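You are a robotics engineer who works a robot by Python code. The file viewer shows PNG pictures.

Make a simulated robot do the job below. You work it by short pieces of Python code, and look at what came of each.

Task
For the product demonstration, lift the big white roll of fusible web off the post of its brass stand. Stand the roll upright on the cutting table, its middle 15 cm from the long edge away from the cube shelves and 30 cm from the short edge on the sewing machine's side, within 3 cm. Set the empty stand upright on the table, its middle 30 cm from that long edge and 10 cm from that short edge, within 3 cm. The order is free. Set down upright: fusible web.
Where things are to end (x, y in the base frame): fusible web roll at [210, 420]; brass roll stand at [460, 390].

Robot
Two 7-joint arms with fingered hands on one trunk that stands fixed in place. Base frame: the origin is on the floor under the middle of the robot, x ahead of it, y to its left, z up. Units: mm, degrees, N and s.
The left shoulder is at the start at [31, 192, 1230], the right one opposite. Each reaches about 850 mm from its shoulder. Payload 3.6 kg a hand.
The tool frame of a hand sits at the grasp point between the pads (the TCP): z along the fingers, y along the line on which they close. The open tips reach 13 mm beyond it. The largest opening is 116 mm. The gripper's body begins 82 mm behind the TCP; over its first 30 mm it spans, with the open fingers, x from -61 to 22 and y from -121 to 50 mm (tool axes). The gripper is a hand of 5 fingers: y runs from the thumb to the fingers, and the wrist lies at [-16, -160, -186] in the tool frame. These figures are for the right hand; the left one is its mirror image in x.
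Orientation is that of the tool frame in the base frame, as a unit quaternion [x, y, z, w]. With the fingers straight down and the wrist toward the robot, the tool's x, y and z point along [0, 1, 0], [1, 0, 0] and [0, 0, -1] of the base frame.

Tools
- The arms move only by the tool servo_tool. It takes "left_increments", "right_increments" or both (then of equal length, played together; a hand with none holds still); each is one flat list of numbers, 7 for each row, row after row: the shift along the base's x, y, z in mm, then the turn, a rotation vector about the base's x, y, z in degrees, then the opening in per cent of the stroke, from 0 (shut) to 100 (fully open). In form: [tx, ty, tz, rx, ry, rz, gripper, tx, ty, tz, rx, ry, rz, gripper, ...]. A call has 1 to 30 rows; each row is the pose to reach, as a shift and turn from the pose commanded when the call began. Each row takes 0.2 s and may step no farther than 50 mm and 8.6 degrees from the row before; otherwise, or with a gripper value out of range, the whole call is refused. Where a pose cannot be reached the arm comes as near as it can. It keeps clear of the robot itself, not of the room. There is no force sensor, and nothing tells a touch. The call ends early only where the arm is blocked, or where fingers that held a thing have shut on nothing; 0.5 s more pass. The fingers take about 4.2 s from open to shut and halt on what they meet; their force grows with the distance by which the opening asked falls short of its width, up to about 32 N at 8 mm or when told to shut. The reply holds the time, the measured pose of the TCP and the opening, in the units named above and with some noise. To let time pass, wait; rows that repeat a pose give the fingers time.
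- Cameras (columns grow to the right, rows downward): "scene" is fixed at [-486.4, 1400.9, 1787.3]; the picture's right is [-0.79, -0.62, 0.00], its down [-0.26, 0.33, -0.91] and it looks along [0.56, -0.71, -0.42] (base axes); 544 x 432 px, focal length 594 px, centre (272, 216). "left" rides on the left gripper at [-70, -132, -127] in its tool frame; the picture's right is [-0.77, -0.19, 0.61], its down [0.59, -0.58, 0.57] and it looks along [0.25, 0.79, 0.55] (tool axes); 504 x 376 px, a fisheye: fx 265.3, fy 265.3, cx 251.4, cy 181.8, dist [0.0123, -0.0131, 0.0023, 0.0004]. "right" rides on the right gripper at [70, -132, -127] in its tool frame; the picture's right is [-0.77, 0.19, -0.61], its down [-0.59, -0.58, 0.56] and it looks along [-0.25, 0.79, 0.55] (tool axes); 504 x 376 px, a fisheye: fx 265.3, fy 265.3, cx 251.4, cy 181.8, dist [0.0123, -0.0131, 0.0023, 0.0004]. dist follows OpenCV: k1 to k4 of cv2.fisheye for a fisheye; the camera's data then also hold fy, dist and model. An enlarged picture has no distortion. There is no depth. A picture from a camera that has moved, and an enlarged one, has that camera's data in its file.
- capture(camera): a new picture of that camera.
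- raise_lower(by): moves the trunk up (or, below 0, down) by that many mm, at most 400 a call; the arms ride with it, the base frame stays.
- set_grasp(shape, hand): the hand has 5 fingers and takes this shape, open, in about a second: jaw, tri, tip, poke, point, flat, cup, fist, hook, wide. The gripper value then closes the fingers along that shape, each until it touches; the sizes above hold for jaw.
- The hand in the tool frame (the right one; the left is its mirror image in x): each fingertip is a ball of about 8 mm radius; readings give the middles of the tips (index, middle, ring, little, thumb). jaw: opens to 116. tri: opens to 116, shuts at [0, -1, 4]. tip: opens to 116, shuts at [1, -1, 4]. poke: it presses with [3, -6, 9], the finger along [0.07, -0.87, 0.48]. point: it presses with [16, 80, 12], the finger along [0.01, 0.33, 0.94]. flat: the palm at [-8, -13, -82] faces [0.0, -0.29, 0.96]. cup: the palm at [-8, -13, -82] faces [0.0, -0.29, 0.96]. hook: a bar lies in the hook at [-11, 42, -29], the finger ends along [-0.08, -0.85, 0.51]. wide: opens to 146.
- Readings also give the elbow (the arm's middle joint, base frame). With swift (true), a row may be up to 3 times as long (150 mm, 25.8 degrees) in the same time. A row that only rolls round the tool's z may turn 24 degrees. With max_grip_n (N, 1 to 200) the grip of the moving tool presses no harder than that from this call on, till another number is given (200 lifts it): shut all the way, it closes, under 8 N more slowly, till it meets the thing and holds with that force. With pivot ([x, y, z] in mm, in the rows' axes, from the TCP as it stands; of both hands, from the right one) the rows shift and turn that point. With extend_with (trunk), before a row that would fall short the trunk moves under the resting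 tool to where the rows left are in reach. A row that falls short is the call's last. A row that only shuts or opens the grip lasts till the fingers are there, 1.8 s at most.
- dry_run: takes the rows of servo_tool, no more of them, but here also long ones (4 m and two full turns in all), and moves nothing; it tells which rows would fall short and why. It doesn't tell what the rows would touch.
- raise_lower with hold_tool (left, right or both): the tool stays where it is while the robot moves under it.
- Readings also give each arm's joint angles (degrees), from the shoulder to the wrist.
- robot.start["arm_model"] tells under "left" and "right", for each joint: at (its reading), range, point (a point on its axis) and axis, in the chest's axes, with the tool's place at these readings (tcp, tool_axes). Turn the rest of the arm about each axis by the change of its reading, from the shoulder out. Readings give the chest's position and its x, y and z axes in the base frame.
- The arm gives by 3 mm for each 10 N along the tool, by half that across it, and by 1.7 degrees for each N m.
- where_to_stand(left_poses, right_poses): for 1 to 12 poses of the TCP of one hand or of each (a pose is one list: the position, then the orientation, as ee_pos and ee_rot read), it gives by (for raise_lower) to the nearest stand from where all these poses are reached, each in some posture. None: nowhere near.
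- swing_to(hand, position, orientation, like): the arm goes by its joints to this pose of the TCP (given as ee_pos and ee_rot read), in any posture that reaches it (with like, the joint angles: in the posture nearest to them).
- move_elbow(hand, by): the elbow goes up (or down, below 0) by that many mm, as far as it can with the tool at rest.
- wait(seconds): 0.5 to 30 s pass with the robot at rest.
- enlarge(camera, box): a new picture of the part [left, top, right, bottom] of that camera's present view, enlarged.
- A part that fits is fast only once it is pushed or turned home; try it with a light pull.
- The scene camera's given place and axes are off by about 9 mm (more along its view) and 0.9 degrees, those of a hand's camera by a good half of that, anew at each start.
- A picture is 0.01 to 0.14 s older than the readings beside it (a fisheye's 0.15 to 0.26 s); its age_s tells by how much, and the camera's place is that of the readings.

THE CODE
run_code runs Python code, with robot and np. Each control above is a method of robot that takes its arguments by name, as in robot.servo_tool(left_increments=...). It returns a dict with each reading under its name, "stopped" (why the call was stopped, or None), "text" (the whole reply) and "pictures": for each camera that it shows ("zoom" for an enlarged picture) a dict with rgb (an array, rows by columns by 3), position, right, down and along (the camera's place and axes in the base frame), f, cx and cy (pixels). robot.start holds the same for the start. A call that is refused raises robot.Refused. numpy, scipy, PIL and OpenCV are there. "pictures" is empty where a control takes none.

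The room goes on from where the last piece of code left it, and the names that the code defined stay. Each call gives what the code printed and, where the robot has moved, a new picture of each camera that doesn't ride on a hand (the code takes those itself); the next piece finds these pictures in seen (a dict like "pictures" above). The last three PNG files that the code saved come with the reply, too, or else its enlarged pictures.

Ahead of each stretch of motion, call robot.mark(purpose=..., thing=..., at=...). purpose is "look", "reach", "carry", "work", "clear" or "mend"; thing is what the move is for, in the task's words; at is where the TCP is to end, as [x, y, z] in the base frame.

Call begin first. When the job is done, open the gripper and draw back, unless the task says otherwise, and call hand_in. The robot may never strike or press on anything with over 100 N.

Request:
begin()

```text
The code runs in /workdir/runs/start0.
t: 0.0
left_ee_pos: [284.7, 409.0, 1255.0]
left_ee_rot: [0.707, 0.707, 0.0, -0.001]
left_opening: 116.0
left_shape: jaw
left_fingertips: [[-8.7, 66.5, 4.9], [10.3, 66.4, 4.7], [27.7, 66.3, -0.3], [43.9, 65.6, -20.0], [-0.4, -67.7, 4.3]]
left_joint angles: [-26.4, 77.3, 87.7, 125.5, 100.3, -97.4, 20.8]
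left_elbow: [-29.9, 499.8, 1209.6]
right_ee_pos: [593.9, 69.1, 1181.4]
right_ee_rot: [0.707, 0.708, 0.0, 0.0]
right_opening: 116.0
right_shape: jaw
right_fingertips: [[9.4, 66.3, 4.5], [-10.8, 66.0, 5.4], [-28.6, 66.0, 0.1], [-43.5, 67.2, -20.9], [-0.1, -67.1, 3.8]]
right_joint angles: [111.1, 36.8, -79.4, 92.5, -116.2, 80.3, -96.7]
right_elbow: [349.9, -223.9, 1367.3]
trunk travel left (down, up): [-422.0, 341.0]
chest position: [20.2, 0.2, 1229.6]
chest axes: [[0.9978, 0.0004, -0.066], [-0.0004, 1.0, -0.0004], [0.066, 0.0004, 0.9978]]
at 0 s; pictures: scene
```

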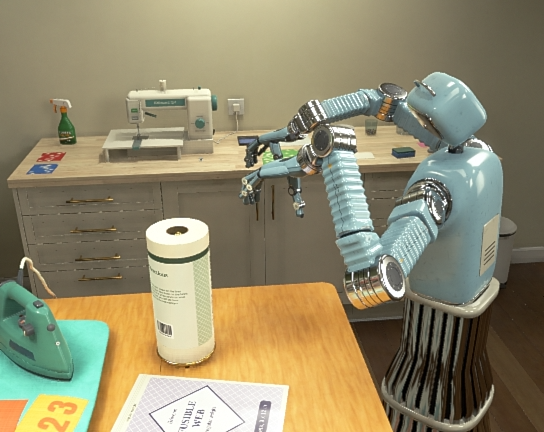

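```python
from PIL import Image
import json
print(robot.start.keys())
print(robot.start['arm_model'])
sc=robot.start['pictures']['scene']
print({k:v for k,v in sc.items() if k!='rgb'})
def save(p,name,s=1):
    im=Image.fromarray(np.asarray(p['rgb']).astype(np.uint8))
    if s!=1: im=im.resize((int(im.width*s),int(im.height*s)),Image.LANCZOS)
    im.save(name)
z=robot.enlarge(camera='scene',box=[100,200,290,390])
zp=z['pictures']['zoom'];print({k:v for k,v in zp.items() if k!='rgb'},zp['rgb'].shape)
save(zp,'z.png')
l=robot.capture(camera='left')['pictures']['left'];save(l,'l.png',2)
r=robot.capture(camera='right')['pictures']['right'];save(r,'r.png',2)
print({k:v for k,v in l.items() if k!='rgb'})
print({k:v for k,v in r.items() if k!='rgb'})
```

```text
dict_keys(['stopped', 'text', 't', 'left_ee_pos', 'left_ee_rot', 'left_opening', 'left_shape', 'left_fingertips', 'left_joint angles', 'left_elbow', 'right_ee_pos', 'right_ee_rot', 'right_opening', 'right_shape', 'right_fingertips', 'right_joint angles', 'right_elbow', 'trunk travel left (down, up)', 'chest position', 'chest axes', 'pictures', 'arm_model'])
{'left': {'at': [-26.41, 77.3, 87.67, 125.47, 100.25, -97.43, 20.81], 'range': [[-66.0, 170.0], [-23.0, 147.0], [-147.0, 147.0], [2.0, 144.0], [-164.0, 164.0], [-115.0, 115.0], [-172.0, 172.0]], 'point': [[19.7, 124.1, 0.2], [10.8, 191.5, 2.2], [-10.0, 281.4, -13.7], [-46.1, 498.5, -25.4], [-0.8, 493.0, 59.8], [91.7, 424.0, 218.0], [134.9, 424.0, 184.0]], 'axis': [[0.0001, -0.9552, -0.2959], [0.8957, 0.1316, -0.4247], [0.2217, -0.9602, 0.1699], [0.8793, 0.1215, -0.4605], [-0.4719, 0.3525, -0.8081], [-0.2196, -0.9347, -0.2794], [-0.7856, -0.0004, 0.6187]], 'slides': [False, False, False, False, False, False, False], 'tcp': [263.7, 407.9, 42.7], 'tool_axes': [[-0.0003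, 1.0, 0.0003], [0.9978, 0.0002, 0.0659], [0.0659, 0.0003, -0.9978]]}, 'right': {'at': [111.1, 36.82, -79.39, 92.49, -116.24, 80.26, -96.69], 'range': [[-66.0, 170.0], [-23.0, 147.0], [-147.0, 147.0], [2.0, 144.0], [-164.0, 164.0], [-115.0, 115.0], [-172.0, 172.0]], 'point': [[19.7, -125.0, 0.1], [38.5, -185.0, 26.2], [120.7, -205.7, 65.8], [319.6, -225.6, 158.4], [364.3, -140.6, 169.4], [404.1, 51.2, 166.7], [447.3, 51.2, 132.7]], 'axis': [[0.0, -0.9554, 0.2952], [0.3602, -0.2754, -0.8913], [0.8786, -0.2209, 0.4233], [-0.4118, 0.0983, 0.906], [0.2033, 0.979, -0.0139], [-0.6147, 0.1166, -0.7801], [0.7855, 0.0009, -0.6189]], 'slides': [False, False, False, False, False, False, False], 'tcp': [576.1, 67.6, -8.7], 'tool_axes': [[-0.0006, 1.0, 0.0006], [0.9978, 0.0006, 0.0657], [0.0657, 0.0007, -0.9978]]}}
{'position': array([-486.4, 1400.9, 1787.3]), 'right': array([-0.7859, -0.6184,  0.    ]), 'down': array([-0.2604,  0.3309, -0.907 ]), 'along': array([ 0.5609, -0.7128, -0.4211]), 'f': 593.5, 'cx': 272.0, 'cy': 216.0, 'age_s': 0.084}
{'position': array([-486.4, 1400.9, 1787.3]), 'right': array([-0.7859, -0.6184,  0.    ]), 'down': array([-0.2604,  0.3309, -0.907 ]), 'along': array([ 0.5609, -0.7128, -0.4211]), 'f': 1349.3, 'cx': 447.1, 'cy': 36.4, 'age_s': 0.084} (432, 544, 3)
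{'position': array([ 153.6,  339. , 1380.3]), 'right': array([-0.1868, -0.7694, -0.6109]), 'down': array([-0.5783,  0.5887, -0.5648]), 'along': array([ 0.7942,  0.2478, -0.5549]), 'f': 265.3, 'cx': 251.4, 'cy': 181.8, 'fy': 265.3, 'dist': array([ 0.0123, -0.0131,  0.0023,  0.0004]), 'model': 'fisheye', 'age_s': 0.202}
{'position': array([ 462.3,  138.7, 1309.6]), 'right': array([ 0.1879, -0.7686,  0.6117]), 'down': array([-0.5759, -0.5906, -0.5651]), 'along': array([ 0.7956, -0.2461, -0.5537]), 'f': 265.3, 'cx': 251.4, 'cy': 181.8, 'fy': 265.3, 'dist': array([ 0.0123, -0.0131,  0.0023,  0.0004]), 'model': 'fisheye', 'age_s': 0.226}
at 0 s; pictures: z.png, l.png, r.png
```

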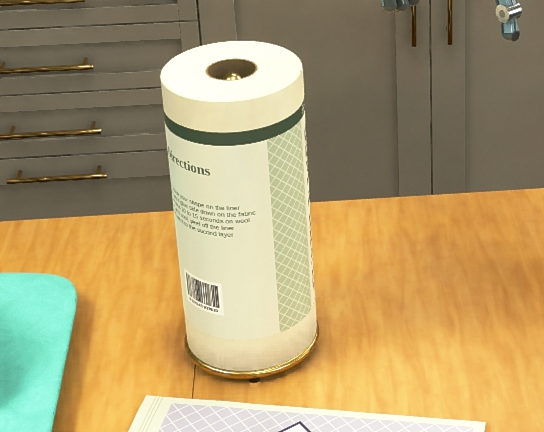

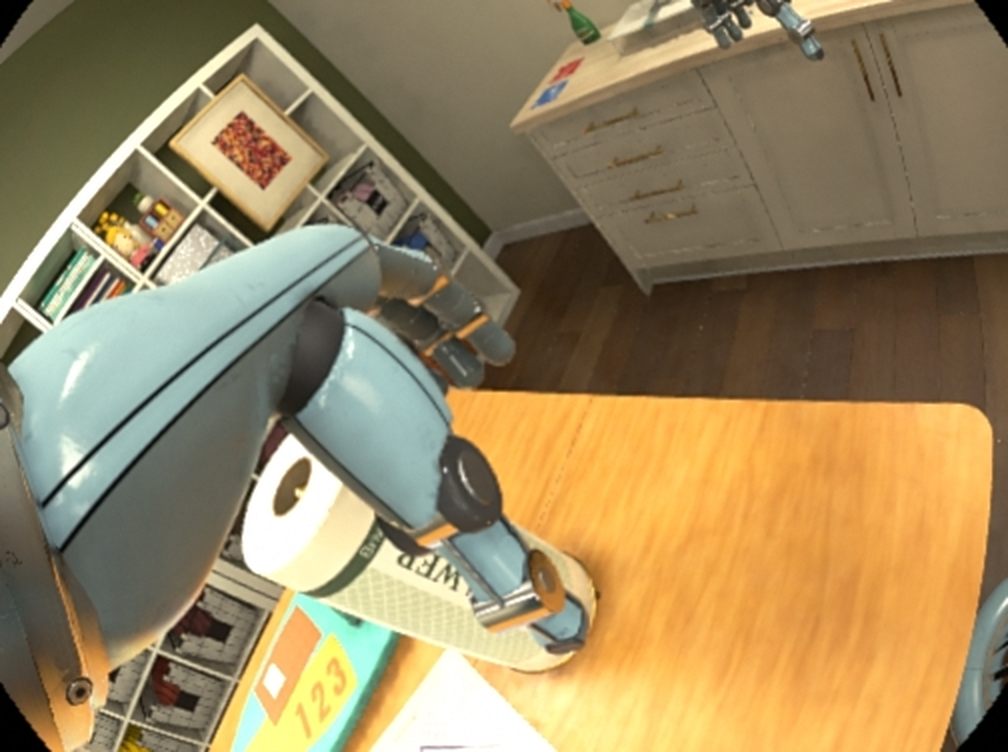

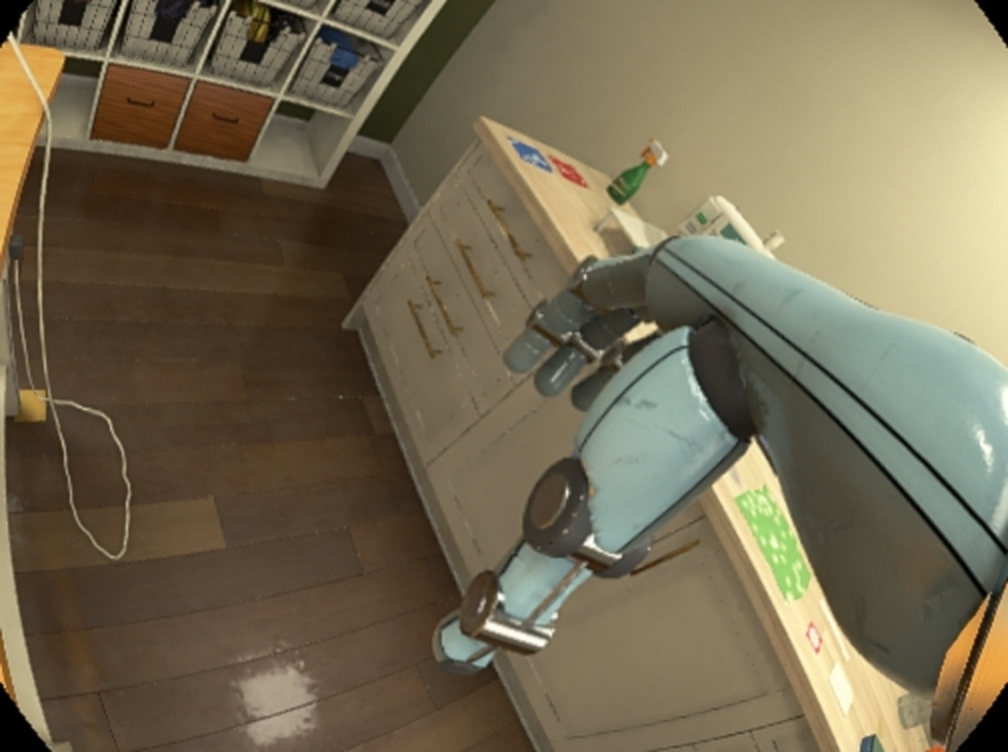

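```python
import cv2
def ray(p,u,v):
    if p.get('model')=='fisheye':
        K=np.array([[p['f'],0,p['cx']],[0,p['fy'],p['cy']],[0,0,1.]])
        x,y=cv2.fisheye.undistortPoints(np.array([[[u,v]]],float),K,np.array(p['dist'],float))[0,0]
    else:
        x=(u-p['cx'])/p['f'];y=(v-p['cy'])/p['f']
    d=np.array(p['right'])*x+np.array(p['down'])*y+np.array(p['along'])
    return np.array(p['position'],float),d/np.linalg.norm(d)
def proj(p,X):
    X=np.atleast_2d(np.array(X,float))-p['position']
    c=np.stack([X@p['right'],X@p['down'],X@p['along']],1)
    if p.get('model')=='fisheye':
        r=np.hypot(c[:,0],c[:,1]);th=np.arctan2(r,c[:,2]);k=p['dist']
        td=th*(1+k[0]*th**2+k[1]*th**4+k[2]*th**6+k[3]*th**8)
        return np.stack([p['cx']+p['f']*td*c[:,0]/r,p['cy']+p['fy']*td*c[:,1]/r],1)
    return np.stack([p['cx']+p['f']*c[:,0]/c[:,2],p['cy']+p['f']*c[:,1]/c[:,2]],1)
def tri(*rs):
    A=np.zeros((3,3));b=np.zeros(3)
    for o,d in rs:
        M=np.eye(3)-np.outer(d,d);A+=M;b+=M@o
    X=np.linalg.solve(A,b)
    return X,[np.linalg.norm(np.cross(X-o,d)) for o,d in rs]
def atz(r,z):
    o,d=r;return o+d*(z-o[2])/d[2]
l0=l;sc0=sc;zp0=zp
print('top hole',tri(ray(zp,231.5,69),ray(l,292/2,486/2)))
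print('table corner',tri(ray(sc,333,284),ray(l,985/2,411/2)))
a=robot.enlarge(camera='scene',box=[135,205,225,276])['pictures']['zoom'];save(a,'a.png',2)
b=robot.enlarge(camera='scene',box=[140,315,230,386])['pictures']['zoom'];save(b,'b.png',2)
c=robot.enlarge(camera='left',box=[100,190,330,360])['pictures']['zoom'];save(c,'c.png',2)
print({k:v for k,v in c.items() if k!='rgb'})
```

```text
top hole (array([ 414.67366139,  602.79659273, 1212.95236437]), [np.float64(10.508215218769543), np.float64(10.50821521876971)])
table corner (array([327.12195992,  84.2866943 , 848.7373587 ]), [np.float64(9.148365413193112), np.float64(9.148365413192947)])
{'position': array([ 153.6,  339. , 1380.3]), 'right': array([-0.1868, -0.7694, -0.6109]), 'down': array([-0.5783,  0.5887, -0.5648]), 'along': array([ 0.7942,  0.2478, -0.5549]), 'f': 440.6, 'cx': 344.0, 'cy': 42.3, 'age_s': 0.202}
at 0 s; pictures: a.png, b.png, c.png
```

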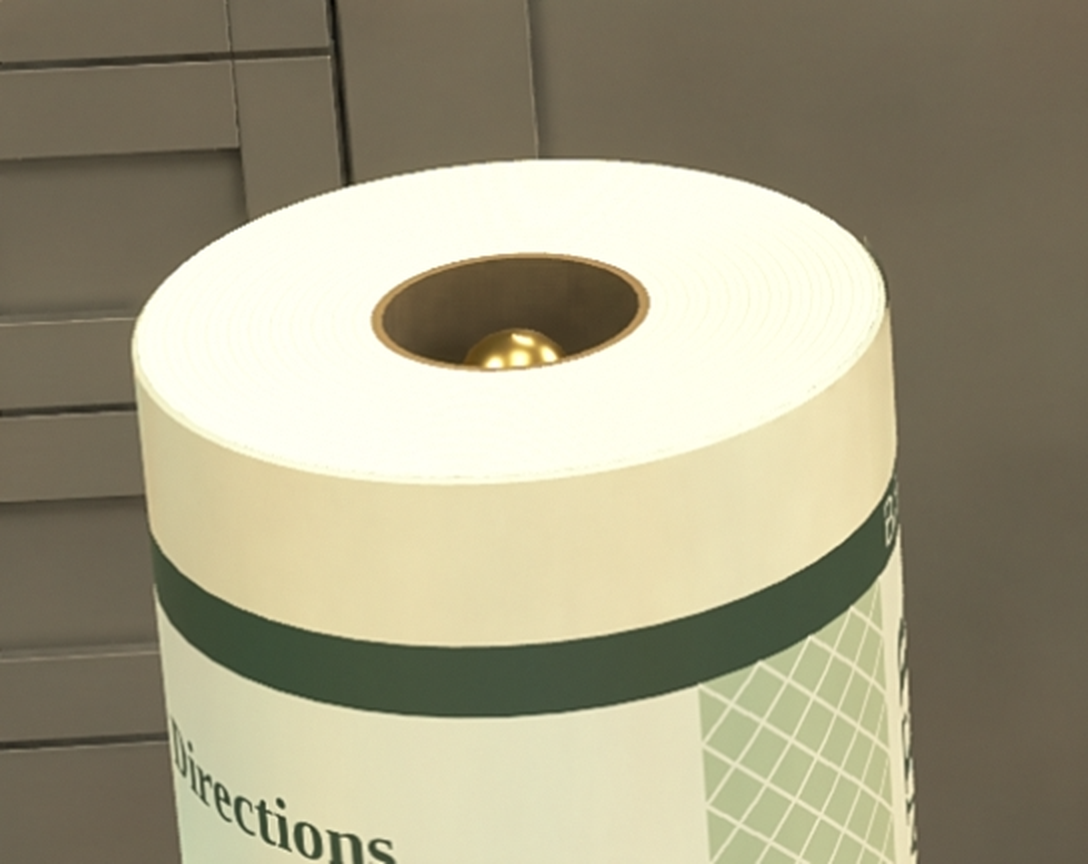

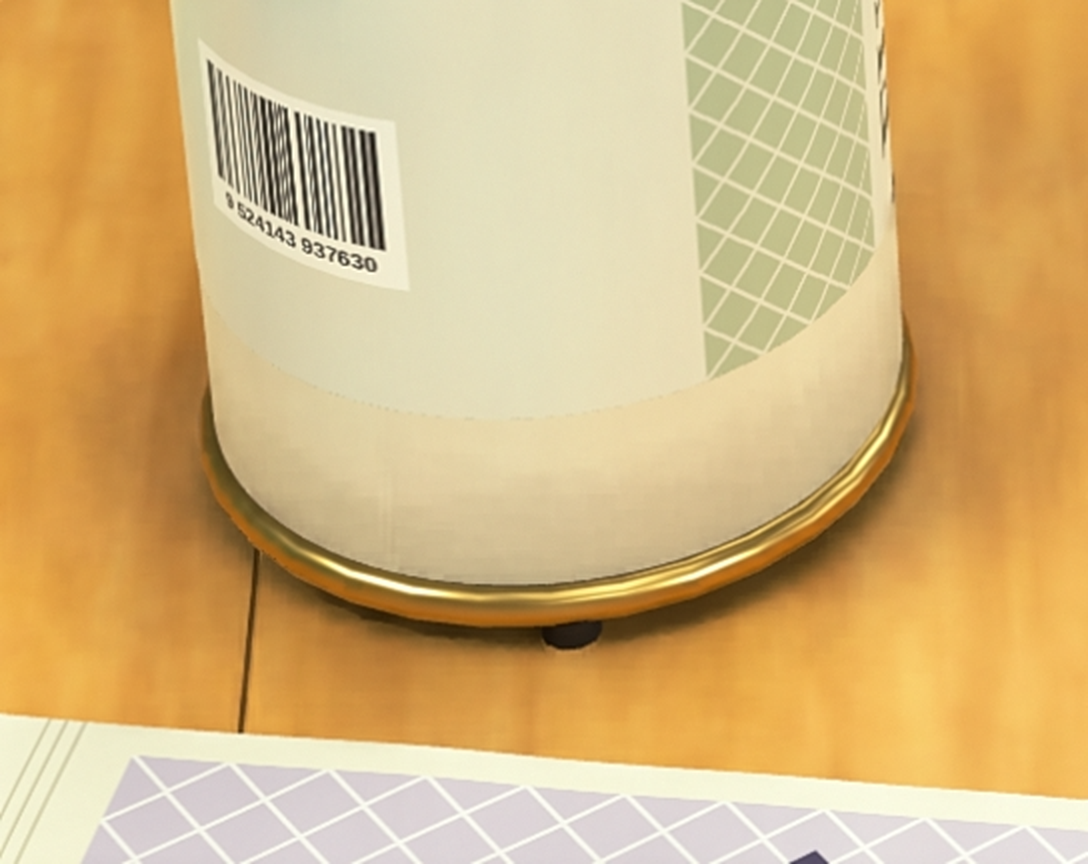

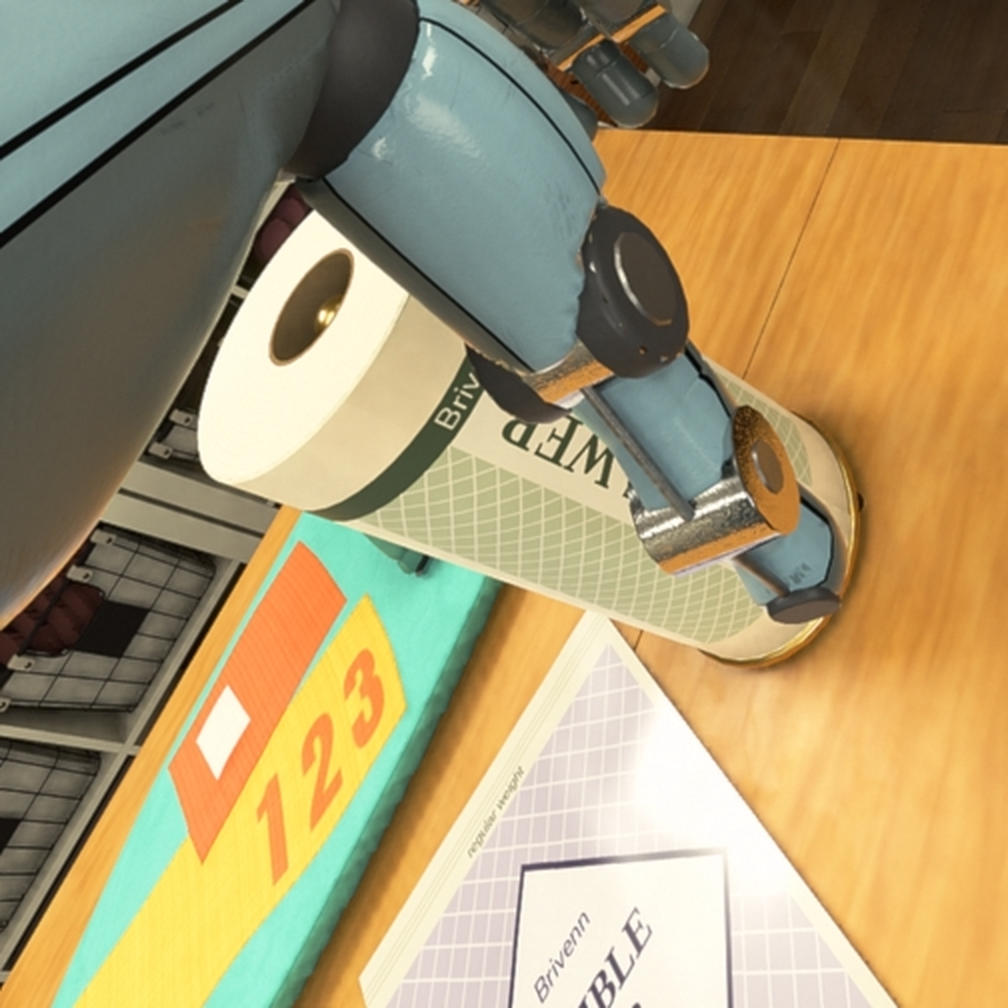

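```python
from scipy.spatial.transform import Rotation as Rot
st=robot.start
def tips(s,h):
    R=Rot.from_quat(s[h+'_ee_rot']);return R.apply(np.array(s[h+'_fingertips']))+np.array(s[h+'_ee_pos'])
from PIL import ImageDraw
def over(p,name,pts=(),lines=(),s=2,col=(255,0,0)):
    im=Image.fromarray(np.asarray(p['rgb']).astype(np.uint8));im=im.resize((int(im.width*s),int(im.height*s)),Image.LANCZOS)
    d=ImageDraw.Draw(im)
    if len(pts):
        for u,v in proj(p,pts)*s: d.ellipse([u-3,v-3,u+3,v+3],outline=col)
    for L in lines:
        d.line([tuple(q) for q in proj(p,L)*s],fill=col,width=1)
    im.save(name)
h1=robot.enlarge(camera='scene',box=[230,150,320,221])['pictures']['zoom']
h2=robot.enlarge(camera='scene',box=[225,115,315,186])['pictures']['zoom']
T=np.vstack([tips(st,'left'),tips(st,'right')])
print(T, proj(h1,T)*2, proj(h2,T)*2)
over(h1,'a.png',T);over(h2,'b.png',T);over(l0,'c.png',T)
```

```text
[[ 351.19299409  400.30700591 1249.99364499]
 [ 351.09329608  419.30670392 1250.22066012]
 [ 351.00038572  436.69961428 1255.24540257]
 [ 350.32826681  452.87173319 1274.96926695]
 [ 216.99398529  408.60601471 1250.79519946]
 [ 660.18664756   78.59370081 1176.9       ]
 [ 659.91519908   58.39329696 1176.        ]
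 [ 659.94035808   40.59331474 1181.3       ]
 [ 661.16141694   25.69502574 1202.3       ]
 [ 526.80020837   68.90515916 1177.6       ]] [[306.73122538 485.84846133]
 [244.76186195 514.15193778]
 [186.49253843 517.4770838 ]
 [131.78120794 448.09096415]
 [836.51733944 666.23802274]
 [183.14384092  90.31189921]
 [234.77634938  73.5136088 ]
 [278.51069096  36.47771867]
 [310.47229376 -55.70993568]
 [618.70455879 187.90221425]] [[ 367.13122538  908.84846133]
 [ 305.16186195  937.15193778]
 [ 246.89253843  940.4770838 ]
 [ 192.18120794  871.09096415]
 [ 896.91733944 1089.23802274]
 [ 243.54384092  513.31189921]
 [ 295.17634938  496.5136088 ]
 [ 338.91069096  459.47771867]
 [ 370.87229376  367.29006432]
 [ 679.10455879  610.90221425]]
at 0 s; pictures: a.png, b.png, c.png
```

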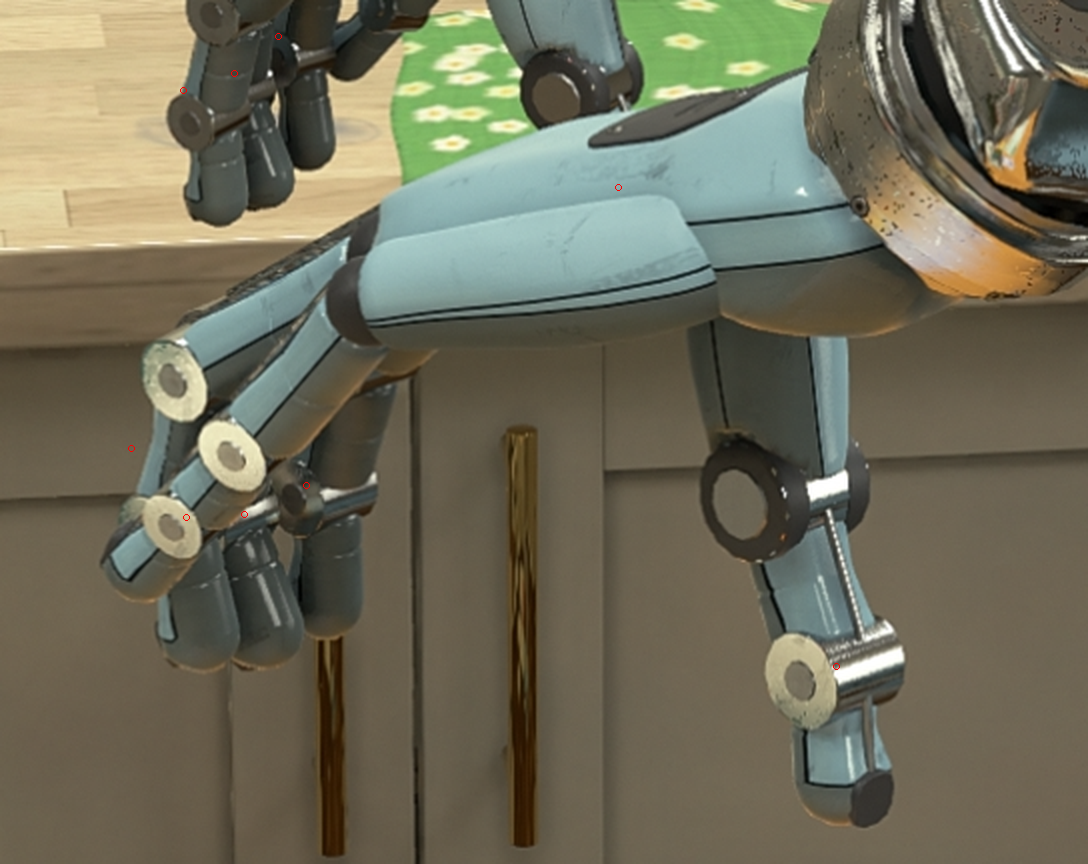

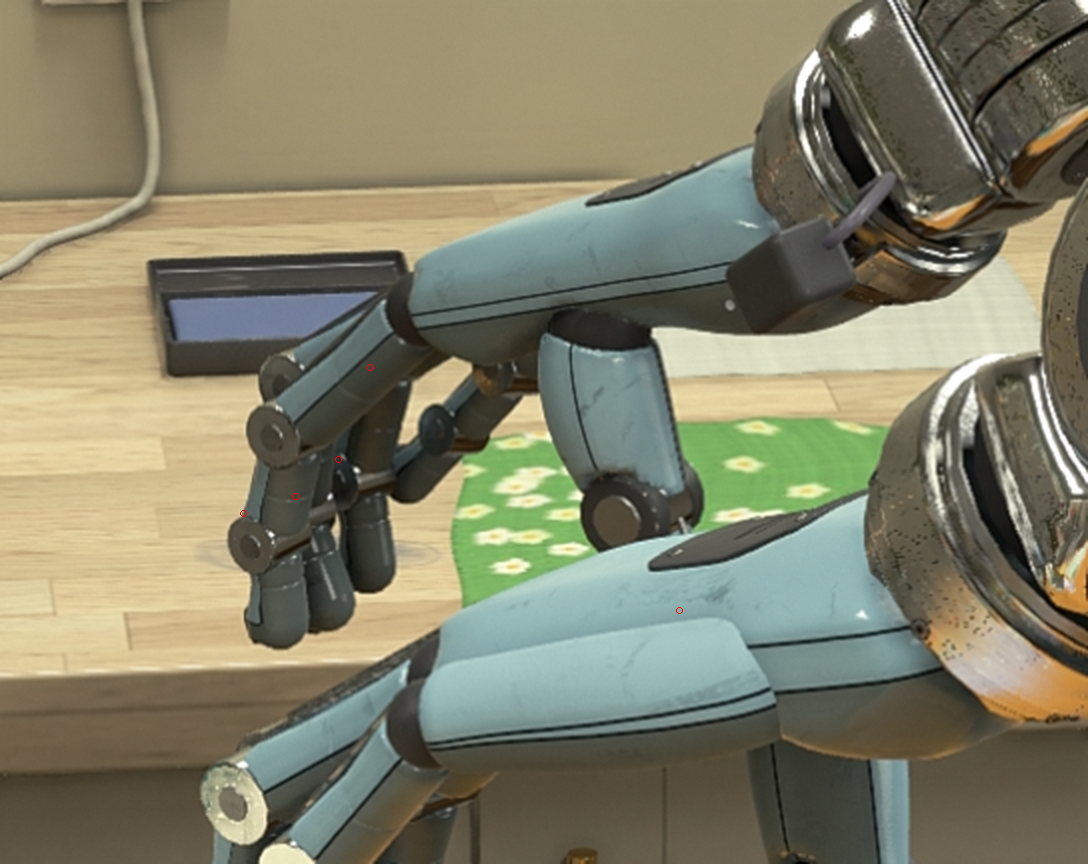

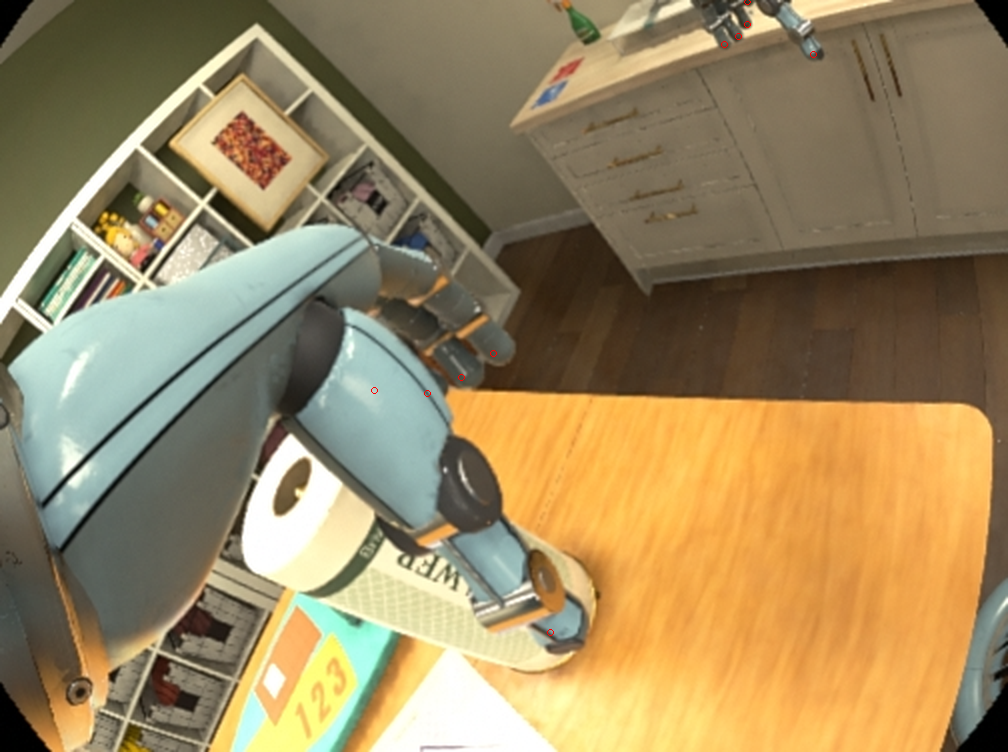

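```python
a0,b0,c0=a,b,c
l1=robot.enlarge(camera='left',box=[250,0,470,165])['pictures']['zoom'];save(l1,'a.png',2)
s1=robot.enlarge(camera='scene',box=[0,90,300,328])['pictures']['zoom'];save(s1,'b.png',2)
s2=robot.enlarge(camera='scene',box=[0,260,216,432])['pictures']['zoom'];save(s2,'c.png',2)
print(l1['rgb'].shape)
```

```text
(504, 504, 3)
at 0 s; pictures: a.png, b.png, c.png
```

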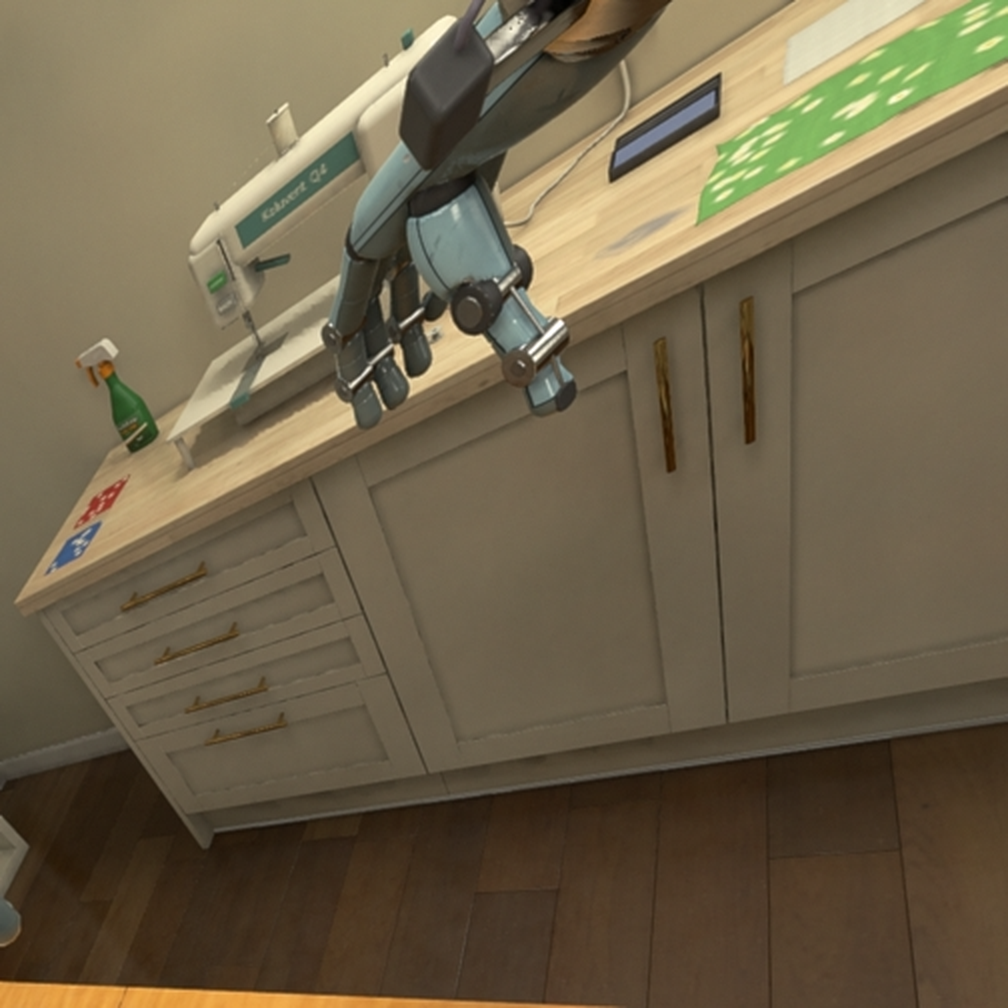

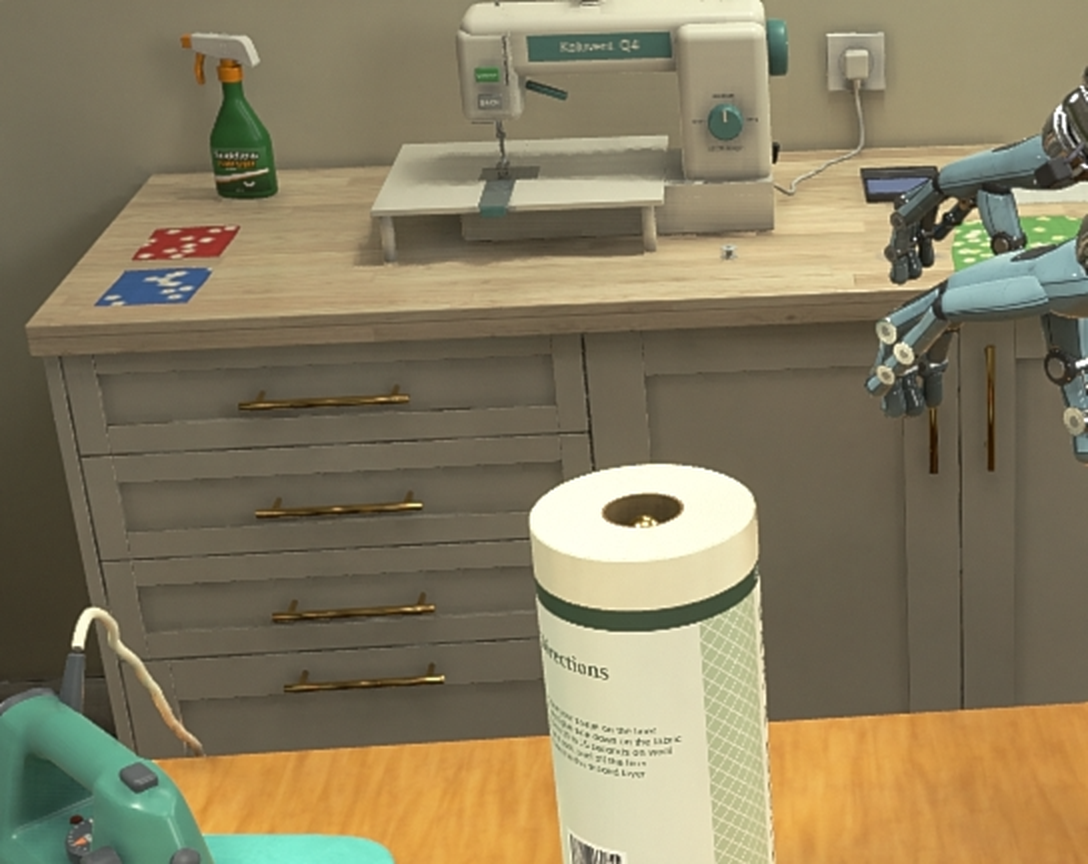

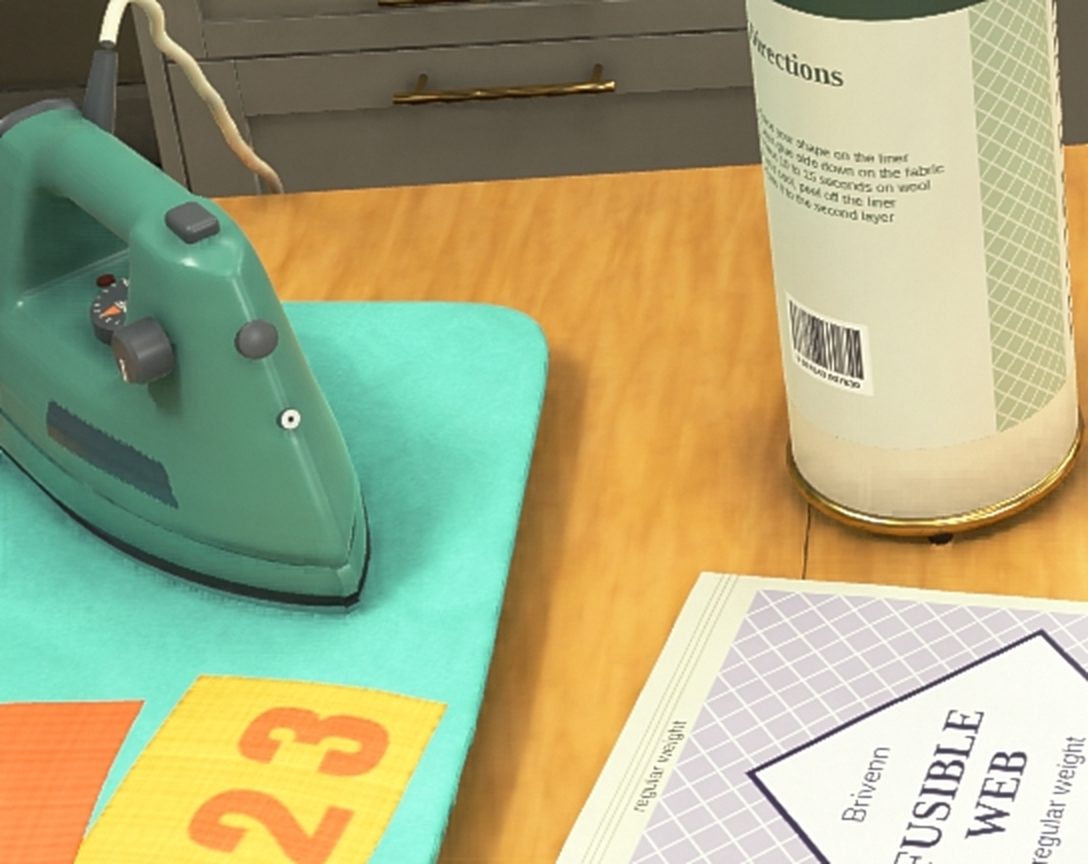

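```python
from scipy.optimize import least_squares
def R2(p,u,v): return ray(p,u/2,v/2)
pairs={
'hole':(R2(a0,511,312),R2(c0,312,307)),
'diam1':(R2(s2,749,773),R2(c0,522,865)),
'diam2':(R2(s2,1042,630),R2(c0,724,851)),
'yel1':(R2(s2,199,676),R2(c0,367,595)),
'yel2':(R2(s2,447,704),R2(c0,406,707)),
'or1':(R2(s2,144,701),R2(c0,346,601)),
'purple':(R2(s2,757,590),R2(c0,609,643)),
'cnt':(R2(s1,26,325),R2(l1,15,602)),
'h1':(R2(s1,934,473),R2(l1,672,471)),
'h2':(R2(s1,992,470),R2(l1,750,442)),
'h2t':(R2(s1,990,346),R2(l1,747,298)),
'd1r':(R2(s1,410,398),R2(l1,206,571)),
'd1l':(R2(s1,239,406),R2(l1,122,608)),
'd4r':(R2(s1,444,679),R2(l1,286,724)),
'd4l':(R2(s1,285,689),R2(l1,206,742)),
'lab':(R2(s1,528,62),R2(l1,244,249)),
'blue':(R2(s1,212,268),R2(l1,102,522)),
}
TL=tips(st,'left');TR=tips(st,'right')
ks=[(R2(h1,332,607),TL[0]),(R2(h1,267,635),TL[1]),(R2(h1,202,637),TL[2]),(R2(h1,138,567),TL[3]),(R2(h1,838,790),TL[4]),(R2(h1,216,197),TR[0]),(R2(h1,266,182),TR[1]),(R2(h1,309,144),TR[2]),(R2(h1,350,55),TR[3])]
kl=[(R2(l1,368,413),TR[0]),(R2(l1,395,393),TR[1]),(R2(l1,418,361),TR[2]),(R2(l1,547,398),TR[4]),(R2(c0,679,60),TL[0]),(R2(c0,629,98),TL[1])]
def cor(r,x): return r[0]+x[:3],Rot.from_rotvec(np.radians(x[3:6])).apply(r[1])
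def ang(r,X):
    v=X-r[0];return np.cross(r[1],v/np.linalg.norm(v))
def res(x):
    o=[x[:3]/6,x[3:6]/.55,x[6:9]/3,x[9:12]/.3]
    for k,(r1,r2) in pairs.items():
        A=cor(r1,x[:6]);B=cor(r2,x[6:]);X,_=tri(A,B);o+=[ang(A,X)/.001,ang(B,X)/.002]
    for r,X in ks: A=cor(r,x[:6]);o.append(np.cross(A[1],X-A[0])/1.5)
    for r,X in kl: A=cor(r,x[6:]);o.append(np.cross(A[1],X-A[0])/1.5)
    return np.concatenate(o)
s=least_squares(res,np.zeros(12));xc=s.x;print(xc.round(2),s.cost)
np.set_printoptions(precision=1,suppress=True)
for k,(r1,r2) in pairs.items(): X,e=tri(cor(r1,xc[:6]),cor(r2,xc[6:]));print(k,X,round(e[0],1))
def fixs(p):
    q=dict(p);R=Rot.from_rotvec(np.radians(xc[3:6]));q['position']=p['position']+xc[:3]
    for k in('right','down','along'):q[k]=R.apply(p[k])
    return q
R0=Rot.from_quat(st['left_ee_rot'])
def fixl(p,quat=None):
    # camera error kept in camera axes
    M0=np.stack([l0['right'],l0['down'],l0['along']],1);M=np.stack([p['right'],p['down'],p['along']],1)
    D=M@M0.T
    q=dict(p);R=Rot.from_rotvec(np.radians(D@xc[9:12]));q['position']=p['position']+D@xc[6:9]
    for k in('right','down','along'):q[k]=R.apply(p[k])
    return q
H,_=tri(cor(pairs['hole'][0],xc[:6]),cor(pairs['hole'][1],xc[6:]))
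A=fixs(a0);B=fixs(b0);C=fixl(c0)
for uv in[(133,345),(888,295),(560,159),(460,484),(372,320),(650,302),(384,320),(640,302)]:
    X=atz(R2(A,*uv),H[2]);print(uv,X,np.linalg.norm(X-H))
for uv in[(198,430),(230,486),(330,420),(400,315),(250,288)]:
    X=atz(R2(C,*uv),H[2]);print(uv,X,np.linalg.norm(X-H))
```

```text
[-6.23 -7.68  7.53 -0.52 -0.36  0.59 -1.72  2.52  1.51  0.06  0.26 -0.14] 10.65574743549938
hole [ 412.8  600.7 1224.6] 0.3
diam1 [311.  803.7 906. ] 0.4
diam2 [276.5 664.5 907.2] 0.3
yel1 [508.9 930.  934.2] 0.5
yel2 [412.7 875.5 935.7] 0.2
or1 [513.5 953.  935. ] 0.4
purple [397.7 724.4 905.1] 0.4
cnt [1845.3  265.2  906.6] 0.6
h1 [1083.5 -465.7  674.1] 0.8
h2 [1026.6 -509.4  679.7] 0.0
h2t [1043.7 -526.9  834.8] 0.8
d1r [1537.6  -30.7  798.5] 0.0
d1l [1685.4  106.4  794.5] 0.5
d4r [1530.7  -26.8  415.4] 0.2
d4l [1678.6  107.8  409.8] 2.1
lab [1635.9 -333.1 1132.9] 0.4
blue [1836.5   25.   911.2] 1.2
(133, 345) [ 456.6  652.9 1224.6] 68.11949075488097
(888, 295) [ 364.7  551.8 1224.6] 68.63989279666143
(560, 159) [ 456.2  547.8 1224.6] 68.38139408652013
(460, 484) [ 369.1  653.6 1224.6] 68.6100466938343
(372, 320) [ 430.7  618.6 1224.6] 25.2925509288511
(650, 302) [ 396.7  581.4 1224.6] 25.20036314576174
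(384, 320) [ 429.   617.2 1224.6] 23.112631893365627
(640, 302) [ 398.1  582.6 1224.6] 23.39967085365473
(198, 430) [ 392.5  665.8 1224.6] 68.19621983552756
(230, 486) [ 350.6  631.1 1224.6] 69.22600787662651
(330, 420) [ 346.8  576.6 1224.6] 70.32375845887067
(400, 315) [ 370.6  544.3 1224.6] 70.49173968627738
(250, 288) [ 460.2  654.3 1224.6] 71.50462438749598
at 0 s; pictures: none, as the robot has not moved
```

```python
def circ(c,r,z,n=90):
    t=np.linspace(0,2*np.pi,n);return np.stack([c[0]+r*np.cos(t),c[1]+r*np.sin(t),np.full(n,z)],1)
def oncyl(r,c,R):
    o,d=r;a=d[:2]@d[:2];b=2*d[:2]@(o[:2]-c[:2]);cc=(o[:2]-c[:2])@(o[:2]-c[:2])-R*R
    t=(-b-np.sqrt(max(b*b-4*a*cc,0)))/2/a;return o+t*d
print('bottom of roll',oncyl(R2(B,540,586),H,68.4),oncyl(R2(B,400,573),H,68.4),oncyl(R2(B,750,530),H,68.4))
print('foot',atz(R2(B,571,636),900),np.linalg.norm((atz(R2(B,571,636),900)-H)[:2]))
print('knob top',oncyl(R2(A,515,328),H,0), 'knob centre',tri(R2(A,517,381),R2(C,336,322)))
print('mm/px',(H-A['position'])@A['along']/A['f']/2)
S=fixs(sc0);L=fixl(l0)
for uv in[(230,288),(320,282),(340,299),(390,425),(60,298)]: print(atz(ray(S,*uv),900))
for uv in[(460,390),(700,397),(950,403),(992,450),(975,570)]: print(atz(R2(L,*uv),900))
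print('paper',atz(ray(S,139,374),903),atz(ray(S,289,385),903),atz(ray(S,283,431),903))
print('mat',atz(ray(S,108,324),930),'iron',atz(ray(S,70,381),930))
over(B,'a.png',lines=[circ(H,68.4,918),circ(H,72,914)])
over(S,'b.png',lines=[circ([210,420],68.4,900),circ([460,390],72,900),circ(H,68.4,H[2])])
over(C,'c.png',lines=[circ(H,68.4,918),circ(H,68.4,H[2])])
```

```text
bottom of roll [364.8 649.4 915.6] [387.8 664.4 916.5] [345.4 612.1 915.7]
foot [364.2 643.1 900. ] 64.4799879403906
knob top [ 412.6  600.4 1221.6] knob centre (array([ 411.9,  601.6, 1211.7]), [np.float64(0.23012378103699796), np.float64(0.2301237810365235)])
mm/px 0.18323429037637406
[527.4 316.8 900. ]
[344.1 125.7 900. ]
[247.6 167.3 900. ]
[-95.3 509.8 900. ]
[862.5 655.8 900. ]
[850.9 644.9 900. ]
[544.7 333.4 900. ]
[345.3 135.3 900. ]
[280.5 137.2 900. ]
[208.2 218.5 900. ]
paper [430.5 731.5 903. ] [139.1 545.4 903. ] [ 64.3 663.7 903. ]
mat [615.2 674.9 930. ] iron [501.9 861.7 930. ]
at 0 s; pictures: a.png, b.png, c.png
```

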